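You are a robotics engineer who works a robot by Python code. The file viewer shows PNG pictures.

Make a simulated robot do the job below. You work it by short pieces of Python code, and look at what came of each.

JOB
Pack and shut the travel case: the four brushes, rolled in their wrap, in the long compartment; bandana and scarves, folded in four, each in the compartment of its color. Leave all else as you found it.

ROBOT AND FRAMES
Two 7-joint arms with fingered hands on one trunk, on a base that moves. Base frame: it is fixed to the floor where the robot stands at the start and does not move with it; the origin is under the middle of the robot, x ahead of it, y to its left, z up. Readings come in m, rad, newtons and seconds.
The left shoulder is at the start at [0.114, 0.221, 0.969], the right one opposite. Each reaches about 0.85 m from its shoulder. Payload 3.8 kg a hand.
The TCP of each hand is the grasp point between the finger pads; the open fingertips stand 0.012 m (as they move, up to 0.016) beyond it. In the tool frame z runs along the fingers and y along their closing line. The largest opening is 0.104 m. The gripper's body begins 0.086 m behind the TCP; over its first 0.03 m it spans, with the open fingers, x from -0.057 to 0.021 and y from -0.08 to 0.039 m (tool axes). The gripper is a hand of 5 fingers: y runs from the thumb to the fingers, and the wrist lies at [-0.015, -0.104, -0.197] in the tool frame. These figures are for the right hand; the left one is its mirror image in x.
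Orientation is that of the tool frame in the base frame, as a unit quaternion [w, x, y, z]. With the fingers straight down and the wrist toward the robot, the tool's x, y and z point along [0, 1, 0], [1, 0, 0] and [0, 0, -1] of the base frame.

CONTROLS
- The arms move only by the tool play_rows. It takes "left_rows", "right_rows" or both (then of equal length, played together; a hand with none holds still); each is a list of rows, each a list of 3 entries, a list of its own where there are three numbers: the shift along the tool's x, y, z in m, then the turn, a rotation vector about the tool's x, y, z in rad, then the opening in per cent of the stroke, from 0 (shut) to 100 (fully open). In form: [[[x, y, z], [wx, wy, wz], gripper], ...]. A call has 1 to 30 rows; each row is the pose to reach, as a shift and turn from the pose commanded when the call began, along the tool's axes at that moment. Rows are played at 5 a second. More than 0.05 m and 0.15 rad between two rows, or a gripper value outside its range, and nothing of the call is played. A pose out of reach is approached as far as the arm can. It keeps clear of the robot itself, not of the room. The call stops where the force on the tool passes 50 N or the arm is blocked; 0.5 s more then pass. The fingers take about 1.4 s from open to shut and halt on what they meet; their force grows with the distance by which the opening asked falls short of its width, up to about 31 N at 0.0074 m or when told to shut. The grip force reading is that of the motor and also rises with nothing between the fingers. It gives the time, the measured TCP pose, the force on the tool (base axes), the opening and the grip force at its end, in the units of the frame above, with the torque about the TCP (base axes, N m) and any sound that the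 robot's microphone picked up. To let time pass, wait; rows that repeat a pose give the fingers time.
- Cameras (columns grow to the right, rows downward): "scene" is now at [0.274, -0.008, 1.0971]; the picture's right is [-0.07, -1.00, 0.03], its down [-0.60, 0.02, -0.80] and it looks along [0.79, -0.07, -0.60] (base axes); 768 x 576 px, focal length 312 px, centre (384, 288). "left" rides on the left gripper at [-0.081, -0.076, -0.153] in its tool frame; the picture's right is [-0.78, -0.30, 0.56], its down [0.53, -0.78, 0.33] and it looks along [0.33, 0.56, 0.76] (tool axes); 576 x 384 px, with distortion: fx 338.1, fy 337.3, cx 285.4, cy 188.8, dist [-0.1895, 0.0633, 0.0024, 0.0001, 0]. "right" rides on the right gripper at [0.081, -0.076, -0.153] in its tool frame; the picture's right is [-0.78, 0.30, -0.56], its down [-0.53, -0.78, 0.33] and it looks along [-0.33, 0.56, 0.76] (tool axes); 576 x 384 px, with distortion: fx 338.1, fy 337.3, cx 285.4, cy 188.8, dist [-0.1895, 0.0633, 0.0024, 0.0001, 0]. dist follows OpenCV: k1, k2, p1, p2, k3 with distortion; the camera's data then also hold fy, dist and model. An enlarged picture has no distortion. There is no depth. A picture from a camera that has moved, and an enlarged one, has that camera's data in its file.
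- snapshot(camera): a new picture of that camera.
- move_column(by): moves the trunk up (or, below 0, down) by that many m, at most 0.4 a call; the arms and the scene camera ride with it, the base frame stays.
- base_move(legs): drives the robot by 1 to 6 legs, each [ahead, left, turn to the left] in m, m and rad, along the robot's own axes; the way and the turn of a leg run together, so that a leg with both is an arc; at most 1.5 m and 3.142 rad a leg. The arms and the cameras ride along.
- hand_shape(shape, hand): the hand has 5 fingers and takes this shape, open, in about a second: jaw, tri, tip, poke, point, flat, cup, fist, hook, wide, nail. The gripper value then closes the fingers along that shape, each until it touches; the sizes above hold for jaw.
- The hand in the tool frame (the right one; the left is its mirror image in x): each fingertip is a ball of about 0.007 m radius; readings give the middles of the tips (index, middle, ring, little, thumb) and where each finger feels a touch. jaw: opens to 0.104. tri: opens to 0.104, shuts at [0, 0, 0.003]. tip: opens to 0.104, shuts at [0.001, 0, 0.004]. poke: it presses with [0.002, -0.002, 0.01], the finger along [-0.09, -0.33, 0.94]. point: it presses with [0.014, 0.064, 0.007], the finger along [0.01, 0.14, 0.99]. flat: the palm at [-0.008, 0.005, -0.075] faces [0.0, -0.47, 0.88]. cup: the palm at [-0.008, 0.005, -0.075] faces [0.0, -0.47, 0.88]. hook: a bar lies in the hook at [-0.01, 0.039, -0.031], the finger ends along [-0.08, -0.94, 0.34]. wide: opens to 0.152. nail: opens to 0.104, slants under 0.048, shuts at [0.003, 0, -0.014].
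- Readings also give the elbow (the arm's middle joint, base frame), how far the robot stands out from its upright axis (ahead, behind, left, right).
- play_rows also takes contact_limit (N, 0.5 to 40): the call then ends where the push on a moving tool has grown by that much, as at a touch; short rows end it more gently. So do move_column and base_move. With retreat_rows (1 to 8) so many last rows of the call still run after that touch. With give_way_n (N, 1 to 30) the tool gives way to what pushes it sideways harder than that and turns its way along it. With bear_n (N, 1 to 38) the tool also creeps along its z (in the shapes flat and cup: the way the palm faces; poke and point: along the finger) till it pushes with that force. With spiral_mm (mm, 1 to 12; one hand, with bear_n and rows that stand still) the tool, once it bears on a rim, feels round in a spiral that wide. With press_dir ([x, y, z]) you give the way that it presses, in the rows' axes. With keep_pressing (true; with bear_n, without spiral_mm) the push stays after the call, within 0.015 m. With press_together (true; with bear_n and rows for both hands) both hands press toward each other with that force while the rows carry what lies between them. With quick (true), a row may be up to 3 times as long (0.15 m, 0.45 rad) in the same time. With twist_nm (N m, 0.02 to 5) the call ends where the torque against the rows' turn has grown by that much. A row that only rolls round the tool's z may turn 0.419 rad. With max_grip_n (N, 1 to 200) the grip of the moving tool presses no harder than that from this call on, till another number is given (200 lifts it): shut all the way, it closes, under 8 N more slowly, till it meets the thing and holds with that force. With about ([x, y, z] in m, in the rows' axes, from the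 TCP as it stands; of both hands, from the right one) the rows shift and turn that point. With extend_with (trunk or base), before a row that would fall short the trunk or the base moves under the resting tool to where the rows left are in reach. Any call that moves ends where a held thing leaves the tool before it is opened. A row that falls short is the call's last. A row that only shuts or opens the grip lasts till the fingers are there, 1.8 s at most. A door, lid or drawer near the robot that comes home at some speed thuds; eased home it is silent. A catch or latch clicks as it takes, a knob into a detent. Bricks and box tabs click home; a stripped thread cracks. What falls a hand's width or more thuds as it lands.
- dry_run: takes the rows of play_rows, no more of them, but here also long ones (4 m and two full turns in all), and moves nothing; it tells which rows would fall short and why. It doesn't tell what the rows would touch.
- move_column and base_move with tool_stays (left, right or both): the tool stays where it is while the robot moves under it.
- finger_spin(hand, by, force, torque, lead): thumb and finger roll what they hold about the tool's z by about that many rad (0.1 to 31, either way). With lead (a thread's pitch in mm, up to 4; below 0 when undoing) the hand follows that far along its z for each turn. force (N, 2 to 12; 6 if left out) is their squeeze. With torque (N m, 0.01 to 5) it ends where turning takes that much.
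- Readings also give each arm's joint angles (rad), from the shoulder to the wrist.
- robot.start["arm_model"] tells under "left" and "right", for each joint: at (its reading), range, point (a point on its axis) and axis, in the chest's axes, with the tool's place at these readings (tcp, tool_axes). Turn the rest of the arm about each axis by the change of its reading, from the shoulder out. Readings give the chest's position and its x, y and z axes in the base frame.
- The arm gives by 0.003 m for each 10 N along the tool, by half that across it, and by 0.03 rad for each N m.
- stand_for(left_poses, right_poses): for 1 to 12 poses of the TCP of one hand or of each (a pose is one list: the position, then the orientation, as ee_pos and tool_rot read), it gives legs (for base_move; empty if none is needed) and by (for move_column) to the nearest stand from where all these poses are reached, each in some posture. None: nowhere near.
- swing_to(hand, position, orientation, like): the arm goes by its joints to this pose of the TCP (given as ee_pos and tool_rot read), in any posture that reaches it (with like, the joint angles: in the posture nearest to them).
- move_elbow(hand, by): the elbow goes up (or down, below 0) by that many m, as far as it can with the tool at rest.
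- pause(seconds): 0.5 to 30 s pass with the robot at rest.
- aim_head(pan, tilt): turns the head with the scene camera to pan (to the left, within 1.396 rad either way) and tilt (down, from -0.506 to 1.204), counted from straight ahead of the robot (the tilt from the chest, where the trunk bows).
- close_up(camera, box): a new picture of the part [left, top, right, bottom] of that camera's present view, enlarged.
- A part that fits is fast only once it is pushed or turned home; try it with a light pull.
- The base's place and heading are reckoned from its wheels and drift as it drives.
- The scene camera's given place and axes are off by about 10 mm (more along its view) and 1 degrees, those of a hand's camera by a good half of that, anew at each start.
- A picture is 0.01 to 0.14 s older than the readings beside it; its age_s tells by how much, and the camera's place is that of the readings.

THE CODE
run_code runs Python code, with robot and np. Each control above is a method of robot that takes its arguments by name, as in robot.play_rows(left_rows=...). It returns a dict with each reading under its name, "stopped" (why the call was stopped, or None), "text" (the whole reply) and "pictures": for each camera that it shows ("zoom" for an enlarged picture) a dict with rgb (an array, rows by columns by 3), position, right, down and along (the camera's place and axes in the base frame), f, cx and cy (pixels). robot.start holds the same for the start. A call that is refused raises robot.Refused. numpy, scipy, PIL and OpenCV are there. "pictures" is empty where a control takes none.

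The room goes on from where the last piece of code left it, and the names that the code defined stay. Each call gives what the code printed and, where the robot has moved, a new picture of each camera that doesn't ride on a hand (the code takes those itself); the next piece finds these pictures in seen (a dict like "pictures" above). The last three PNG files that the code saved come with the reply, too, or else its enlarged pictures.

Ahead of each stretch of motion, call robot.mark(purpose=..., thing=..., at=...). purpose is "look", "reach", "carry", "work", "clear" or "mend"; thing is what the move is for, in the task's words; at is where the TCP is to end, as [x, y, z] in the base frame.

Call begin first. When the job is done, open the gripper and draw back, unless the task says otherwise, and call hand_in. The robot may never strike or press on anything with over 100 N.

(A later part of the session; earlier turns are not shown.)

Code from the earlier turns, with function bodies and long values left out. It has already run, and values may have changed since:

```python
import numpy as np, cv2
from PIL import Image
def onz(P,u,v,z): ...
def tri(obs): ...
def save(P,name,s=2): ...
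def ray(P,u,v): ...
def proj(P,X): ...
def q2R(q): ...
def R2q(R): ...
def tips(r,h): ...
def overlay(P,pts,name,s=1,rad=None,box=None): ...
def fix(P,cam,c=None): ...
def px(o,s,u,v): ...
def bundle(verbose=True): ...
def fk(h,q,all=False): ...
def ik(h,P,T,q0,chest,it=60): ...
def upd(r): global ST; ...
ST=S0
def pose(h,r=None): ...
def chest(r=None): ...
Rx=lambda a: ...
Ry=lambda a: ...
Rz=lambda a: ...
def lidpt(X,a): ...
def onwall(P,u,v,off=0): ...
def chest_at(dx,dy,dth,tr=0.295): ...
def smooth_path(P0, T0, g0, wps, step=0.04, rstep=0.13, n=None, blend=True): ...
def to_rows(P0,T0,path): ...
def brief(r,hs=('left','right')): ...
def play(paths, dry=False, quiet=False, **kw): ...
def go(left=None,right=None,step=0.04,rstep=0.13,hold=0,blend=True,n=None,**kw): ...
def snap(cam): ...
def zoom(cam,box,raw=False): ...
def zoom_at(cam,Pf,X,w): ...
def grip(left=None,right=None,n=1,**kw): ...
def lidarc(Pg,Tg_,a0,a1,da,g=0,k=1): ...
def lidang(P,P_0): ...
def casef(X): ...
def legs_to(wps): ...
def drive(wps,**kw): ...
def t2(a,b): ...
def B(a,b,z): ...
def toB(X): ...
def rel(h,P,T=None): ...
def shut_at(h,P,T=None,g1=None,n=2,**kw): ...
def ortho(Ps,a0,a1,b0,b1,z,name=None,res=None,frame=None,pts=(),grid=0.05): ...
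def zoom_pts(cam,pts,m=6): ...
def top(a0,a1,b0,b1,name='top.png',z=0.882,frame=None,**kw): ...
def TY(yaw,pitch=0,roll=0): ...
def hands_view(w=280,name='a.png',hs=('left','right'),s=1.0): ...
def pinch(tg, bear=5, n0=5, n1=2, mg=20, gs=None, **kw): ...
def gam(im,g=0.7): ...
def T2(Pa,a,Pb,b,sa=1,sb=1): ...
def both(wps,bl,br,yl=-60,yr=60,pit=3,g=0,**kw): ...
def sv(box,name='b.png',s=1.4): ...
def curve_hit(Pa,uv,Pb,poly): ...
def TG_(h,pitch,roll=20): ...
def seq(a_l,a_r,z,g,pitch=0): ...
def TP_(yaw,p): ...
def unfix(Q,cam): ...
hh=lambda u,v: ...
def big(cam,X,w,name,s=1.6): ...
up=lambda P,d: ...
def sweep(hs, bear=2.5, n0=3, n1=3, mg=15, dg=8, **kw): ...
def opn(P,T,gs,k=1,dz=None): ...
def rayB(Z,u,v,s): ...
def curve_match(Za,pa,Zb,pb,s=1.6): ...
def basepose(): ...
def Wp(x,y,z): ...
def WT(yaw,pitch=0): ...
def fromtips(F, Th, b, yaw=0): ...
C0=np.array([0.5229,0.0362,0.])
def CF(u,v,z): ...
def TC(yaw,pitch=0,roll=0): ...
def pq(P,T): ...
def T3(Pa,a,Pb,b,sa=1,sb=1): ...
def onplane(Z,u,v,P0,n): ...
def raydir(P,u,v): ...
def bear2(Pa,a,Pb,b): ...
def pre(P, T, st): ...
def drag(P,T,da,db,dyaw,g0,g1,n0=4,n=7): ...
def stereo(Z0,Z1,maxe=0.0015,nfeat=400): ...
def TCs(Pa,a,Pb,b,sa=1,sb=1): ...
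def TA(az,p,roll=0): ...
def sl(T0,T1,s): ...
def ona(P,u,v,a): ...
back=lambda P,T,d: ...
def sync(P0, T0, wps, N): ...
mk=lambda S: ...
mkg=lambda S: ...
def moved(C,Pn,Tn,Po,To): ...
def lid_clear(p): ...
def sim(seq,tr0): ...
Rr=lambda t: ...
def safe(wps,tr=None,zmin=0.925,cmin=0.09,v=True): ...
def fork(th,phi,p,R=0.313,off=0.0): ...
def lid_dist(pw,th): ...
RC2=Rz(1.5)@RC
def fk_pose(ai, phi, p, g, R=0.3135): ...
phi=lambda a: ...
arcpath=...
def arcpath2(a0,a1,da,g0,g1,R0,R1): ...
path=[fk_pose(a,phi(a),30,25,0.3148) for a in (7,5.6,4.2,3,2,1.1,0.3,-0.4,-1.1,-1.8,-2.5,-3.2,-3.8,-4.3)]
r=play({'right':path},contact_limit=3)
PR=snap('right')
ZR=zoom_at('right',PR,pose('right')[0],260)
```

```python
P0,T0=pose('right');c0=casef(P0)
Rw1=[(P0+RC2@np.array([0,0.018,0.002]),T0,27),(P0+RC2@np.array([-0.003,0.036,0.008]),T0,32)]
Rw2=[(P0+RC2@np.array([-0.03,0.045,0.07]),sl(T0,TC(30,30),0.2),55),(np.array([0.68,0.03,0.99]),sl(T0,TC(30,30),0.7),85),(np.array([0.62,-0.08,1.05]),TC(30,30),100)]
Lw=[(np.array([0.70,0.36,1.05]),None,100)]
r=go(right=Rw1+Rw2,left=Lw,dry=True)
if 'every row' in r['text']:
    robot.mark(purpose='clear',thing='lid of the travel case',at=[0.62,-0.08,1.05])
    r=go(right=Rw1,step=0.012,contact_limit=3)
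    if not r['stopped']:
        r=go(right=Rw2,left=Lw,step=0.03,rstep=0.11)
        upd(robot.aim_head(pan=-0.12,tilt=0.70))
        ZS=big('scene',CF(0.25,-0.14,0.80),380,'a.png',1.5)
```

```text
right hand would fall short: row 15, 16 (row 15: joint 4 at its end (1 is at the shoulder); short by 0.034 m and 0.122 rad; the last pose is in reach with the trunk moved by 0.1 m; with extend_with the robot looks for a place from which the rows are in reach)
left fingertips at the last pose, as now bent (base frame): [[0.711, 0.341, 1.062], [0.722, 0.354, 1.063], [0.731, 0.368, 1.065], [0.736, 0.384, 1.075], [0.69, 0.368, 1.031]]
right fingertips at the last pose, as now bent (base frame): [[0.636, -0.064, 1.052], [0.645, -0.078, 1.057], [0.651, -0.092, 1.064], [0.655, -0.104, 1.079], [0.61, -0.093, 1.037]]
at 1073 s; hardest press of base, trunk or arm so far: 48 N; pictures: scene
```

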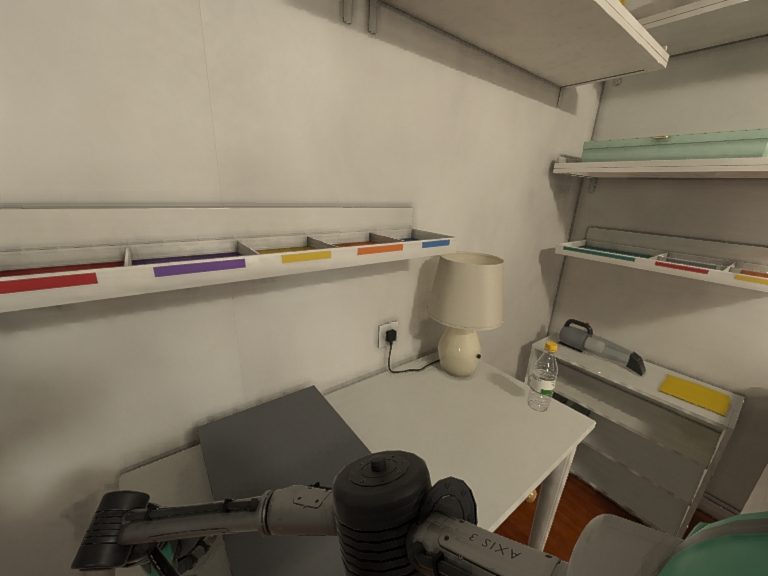

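```python
Tf=TC(40,15)
Rw2=[(P0+RC2@np.array([-0.02,0.045,0.07]),sl(T0,Tf,0.2),55),(np.array([0.75,0.05,0.98]),sl(T0,Tf,0.65),85),(np.array([0.72,-0.08,1.04]),Tf,100)]
Lw=[(np.array([0.73,0.35,1.05]),None,100)]
r=go(right=Rw1+Rw2,left=Lw,dry=True)
if 'every row' in r['text']:
    robot.mark(purpose='clear',thing='lid of the travel case',at=[0.72,-0.08,1.04])
    r=go(right=Rw1,step=0.012,contact_limit=3)
    if not r['stopped']:
        r=go(right=Rw2,left=Lw,step=0.03,rstep=0.11)
        robot.mark(purpose='clear',thing='travel case',at=[0.47,-0.08,1.04])
        r=drive([(-0.03,0.076,-0.3)])
        upd(robot.aim_head(pan=0.05,tilt=0.55))
        ZS=big('scene',CF(0.25,-0.14,0.80),260,'a.png',1.5)
        PS=snap('scene');save(PS,'b.png')
```

```text
every row is in reach
left fingertips at the last pose, as now bent (base frame): [[0.741, 0.331, 1.062], [0.752, 0.344, 1.063], [0.761, 0.358, 1.065], [0.766, 0.374, 1.075], [0.72, 0.358, 1.031]]
right fingertips at the last pose, as now bent (base frame): [[0.734, -0.062, 1.037], [0.745, -0.074, 1.04], [0.756, -0.086, 1.047], [0.765, -0.095, 1.061], [0.71, -0.096, 1.032]]
t 1074.8 stopped: None 
  right [0.7933, 0.1158, 0.8245] F [0.3, 0.1, 0.6] w 0.0318 gf 0.1 q [1.197, -0.25, -1.546, 0.7, 0.649, -1.312, -0.97] el [0.4975, -0.0453, 1.0978] []
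  NOTE: right joints allow a turn about the tool's z of: [1.92, -0.175] | hardest press of base, trunk or arm so far: 48 N | stops so far: 1
t 1079.2 stopped: None 
  left [0.7306, 0.348, 1.0502] F [0.0, -0.4, 0.0] w 0.0944 gf 0.1 q [-0.525, 1.527, 0.328, 1.944, 0.117, 0.363, 1.248] el [0.2749, 0.5894, 1.1955] []
  right [0.7225, -0.0801, 1.0392] F [0.1, 0.6, 0.3] w 0.1033 gf 0.1 q [0.909, 1.054, -0.745, 2.094, 1.147, -1.035, 0.033] el [0.3812, -0.3881, 1.1235] []
  NOTE: left joints allow a turn about the tool's z of: [4.887, -3.84] | right joints allow a turn about the tool's z of: [2.618, -3.142] | hardest press of base, trunk or arm so far: 48 N | stops so far: 1
base [-0.0277, 0.0757, 0.001] None t 1082.0
at 1086 s; hardest press of base, trunk or arm so far: 48 N; pictures: scene, a.png, b.png
```

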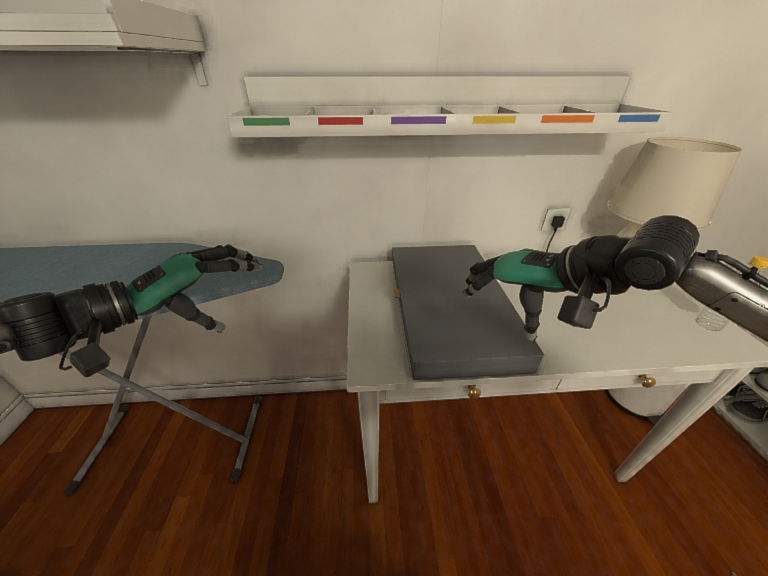

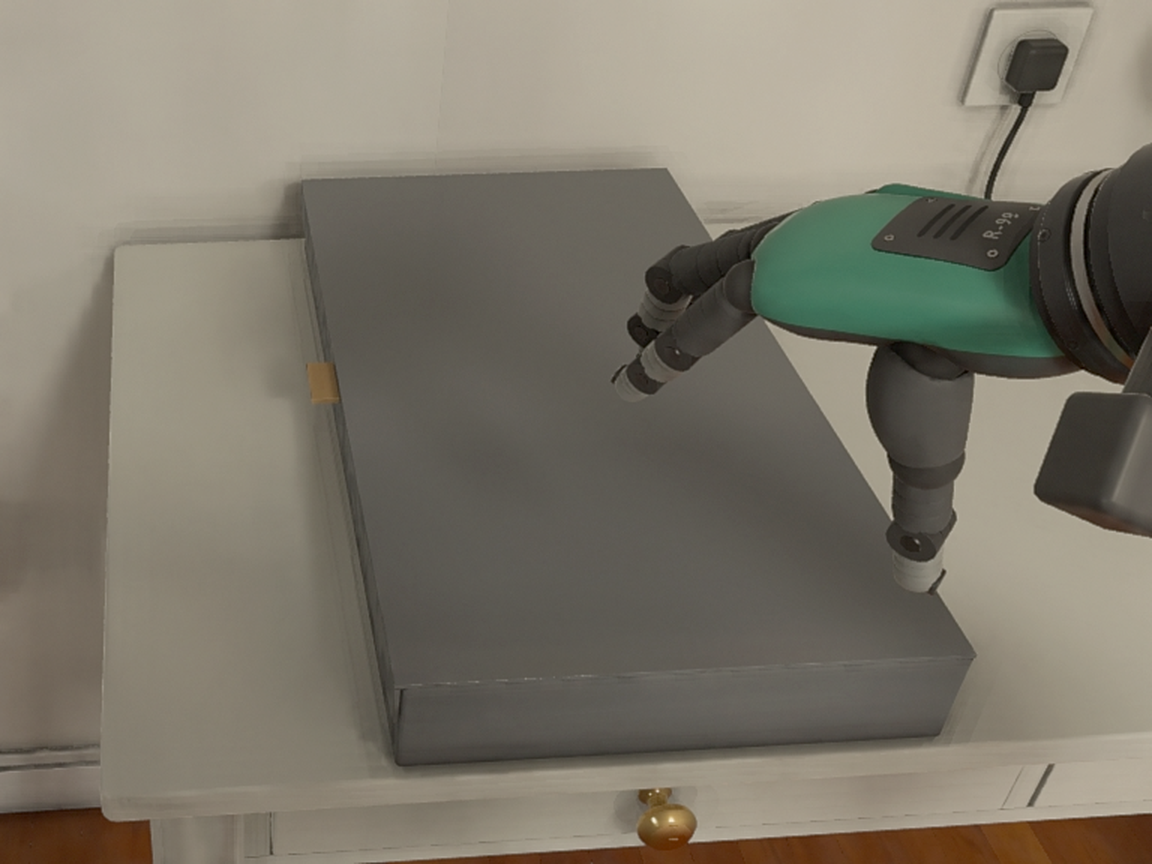

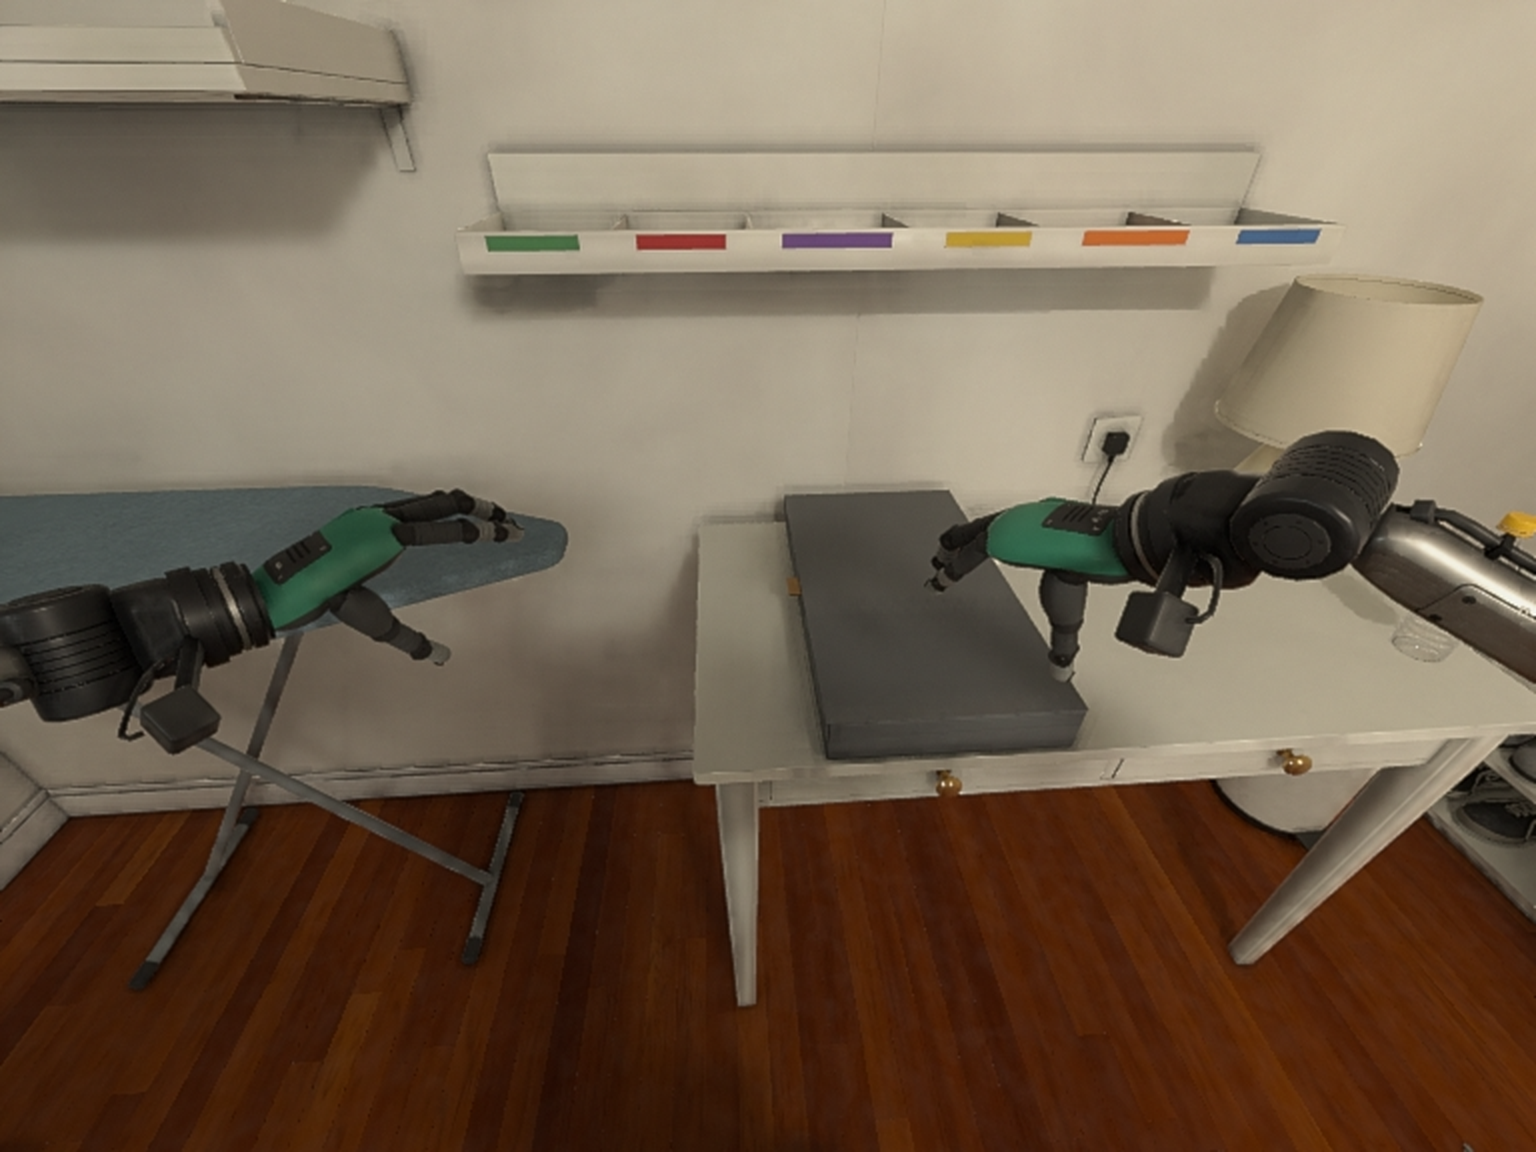

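```python
S0=robot.start['pictures']['scene'];save(S0,'a.png')
print('now: case near-left foot',onz(PS,828/2,758/2,0.759).round(3),'near-right foot',onz(PS,1070/2,745/2,0.759).round(3),'table corner',onz(PS,694/2,775/2,0.759).round(3),'bottle',onz(PS,1423/2,645/2,0.759).round(3))
print('C0',C0.round(3),'CF(0,-0.3)',CF(0,-0.3,0.759).round(3))
for k,X_ in {'nl':onz(PS,828/2,758/2,0.759),'nr':onz(PS,1070/2,745/2,0.759),'tc':onz(PS,694/2,775/2,0.759),'bottle':onz(PS,1423/2,645/2,0.759)}.items(): print(k,np.round(np.array(proj(S0,X_))*2))
```

```text
now: case near-left foot [0.55  0.037 0.759] near-right foot [ 0.583 -0.254  0.759] table corner [0.519 0.191 0.759] bottle [ 0.787 -0.818  0.759]
C0 [0.523 0.036 0.   ] CF(0,-0.3) [ 0.55  -0.263  0.759]
nl [662. 730.]
nr [1057.  681.]
tc [406. 779.]
bottle [1484.  524.]
at 1086 s; hardest press of base, trunk or arm so far: 48 N; pictures: a.png
```

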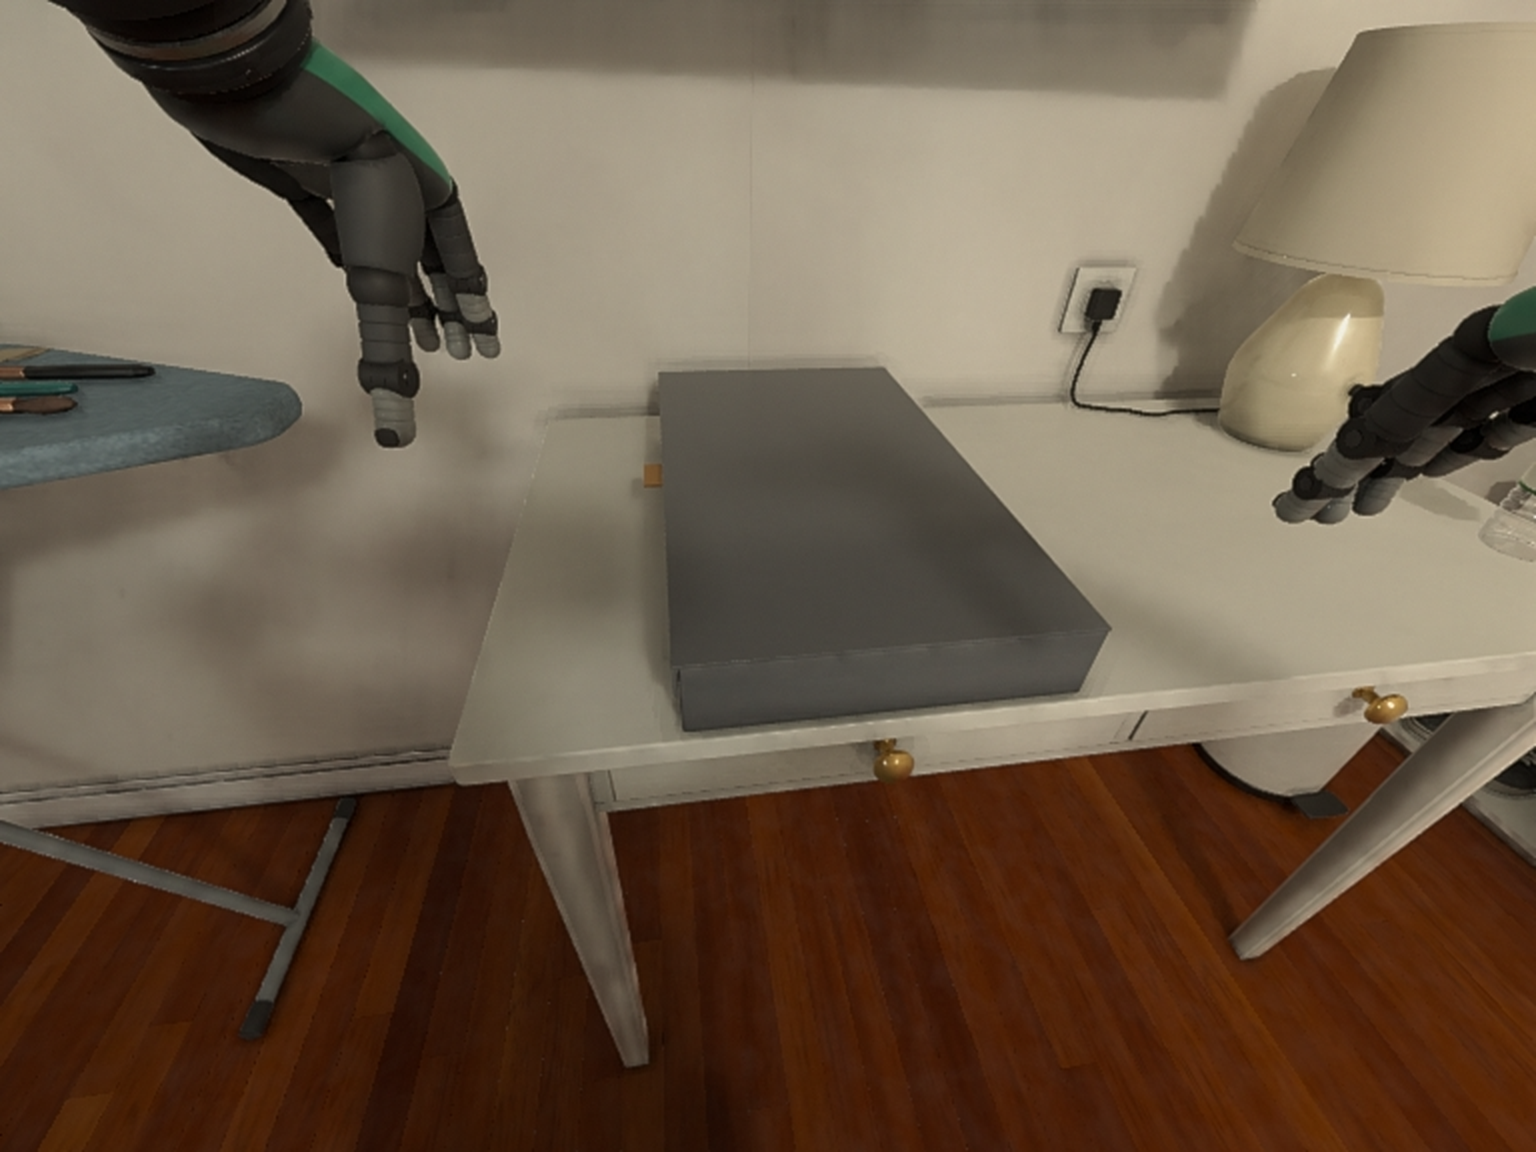

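Request:
hand_in()

```text
Handed in.
```

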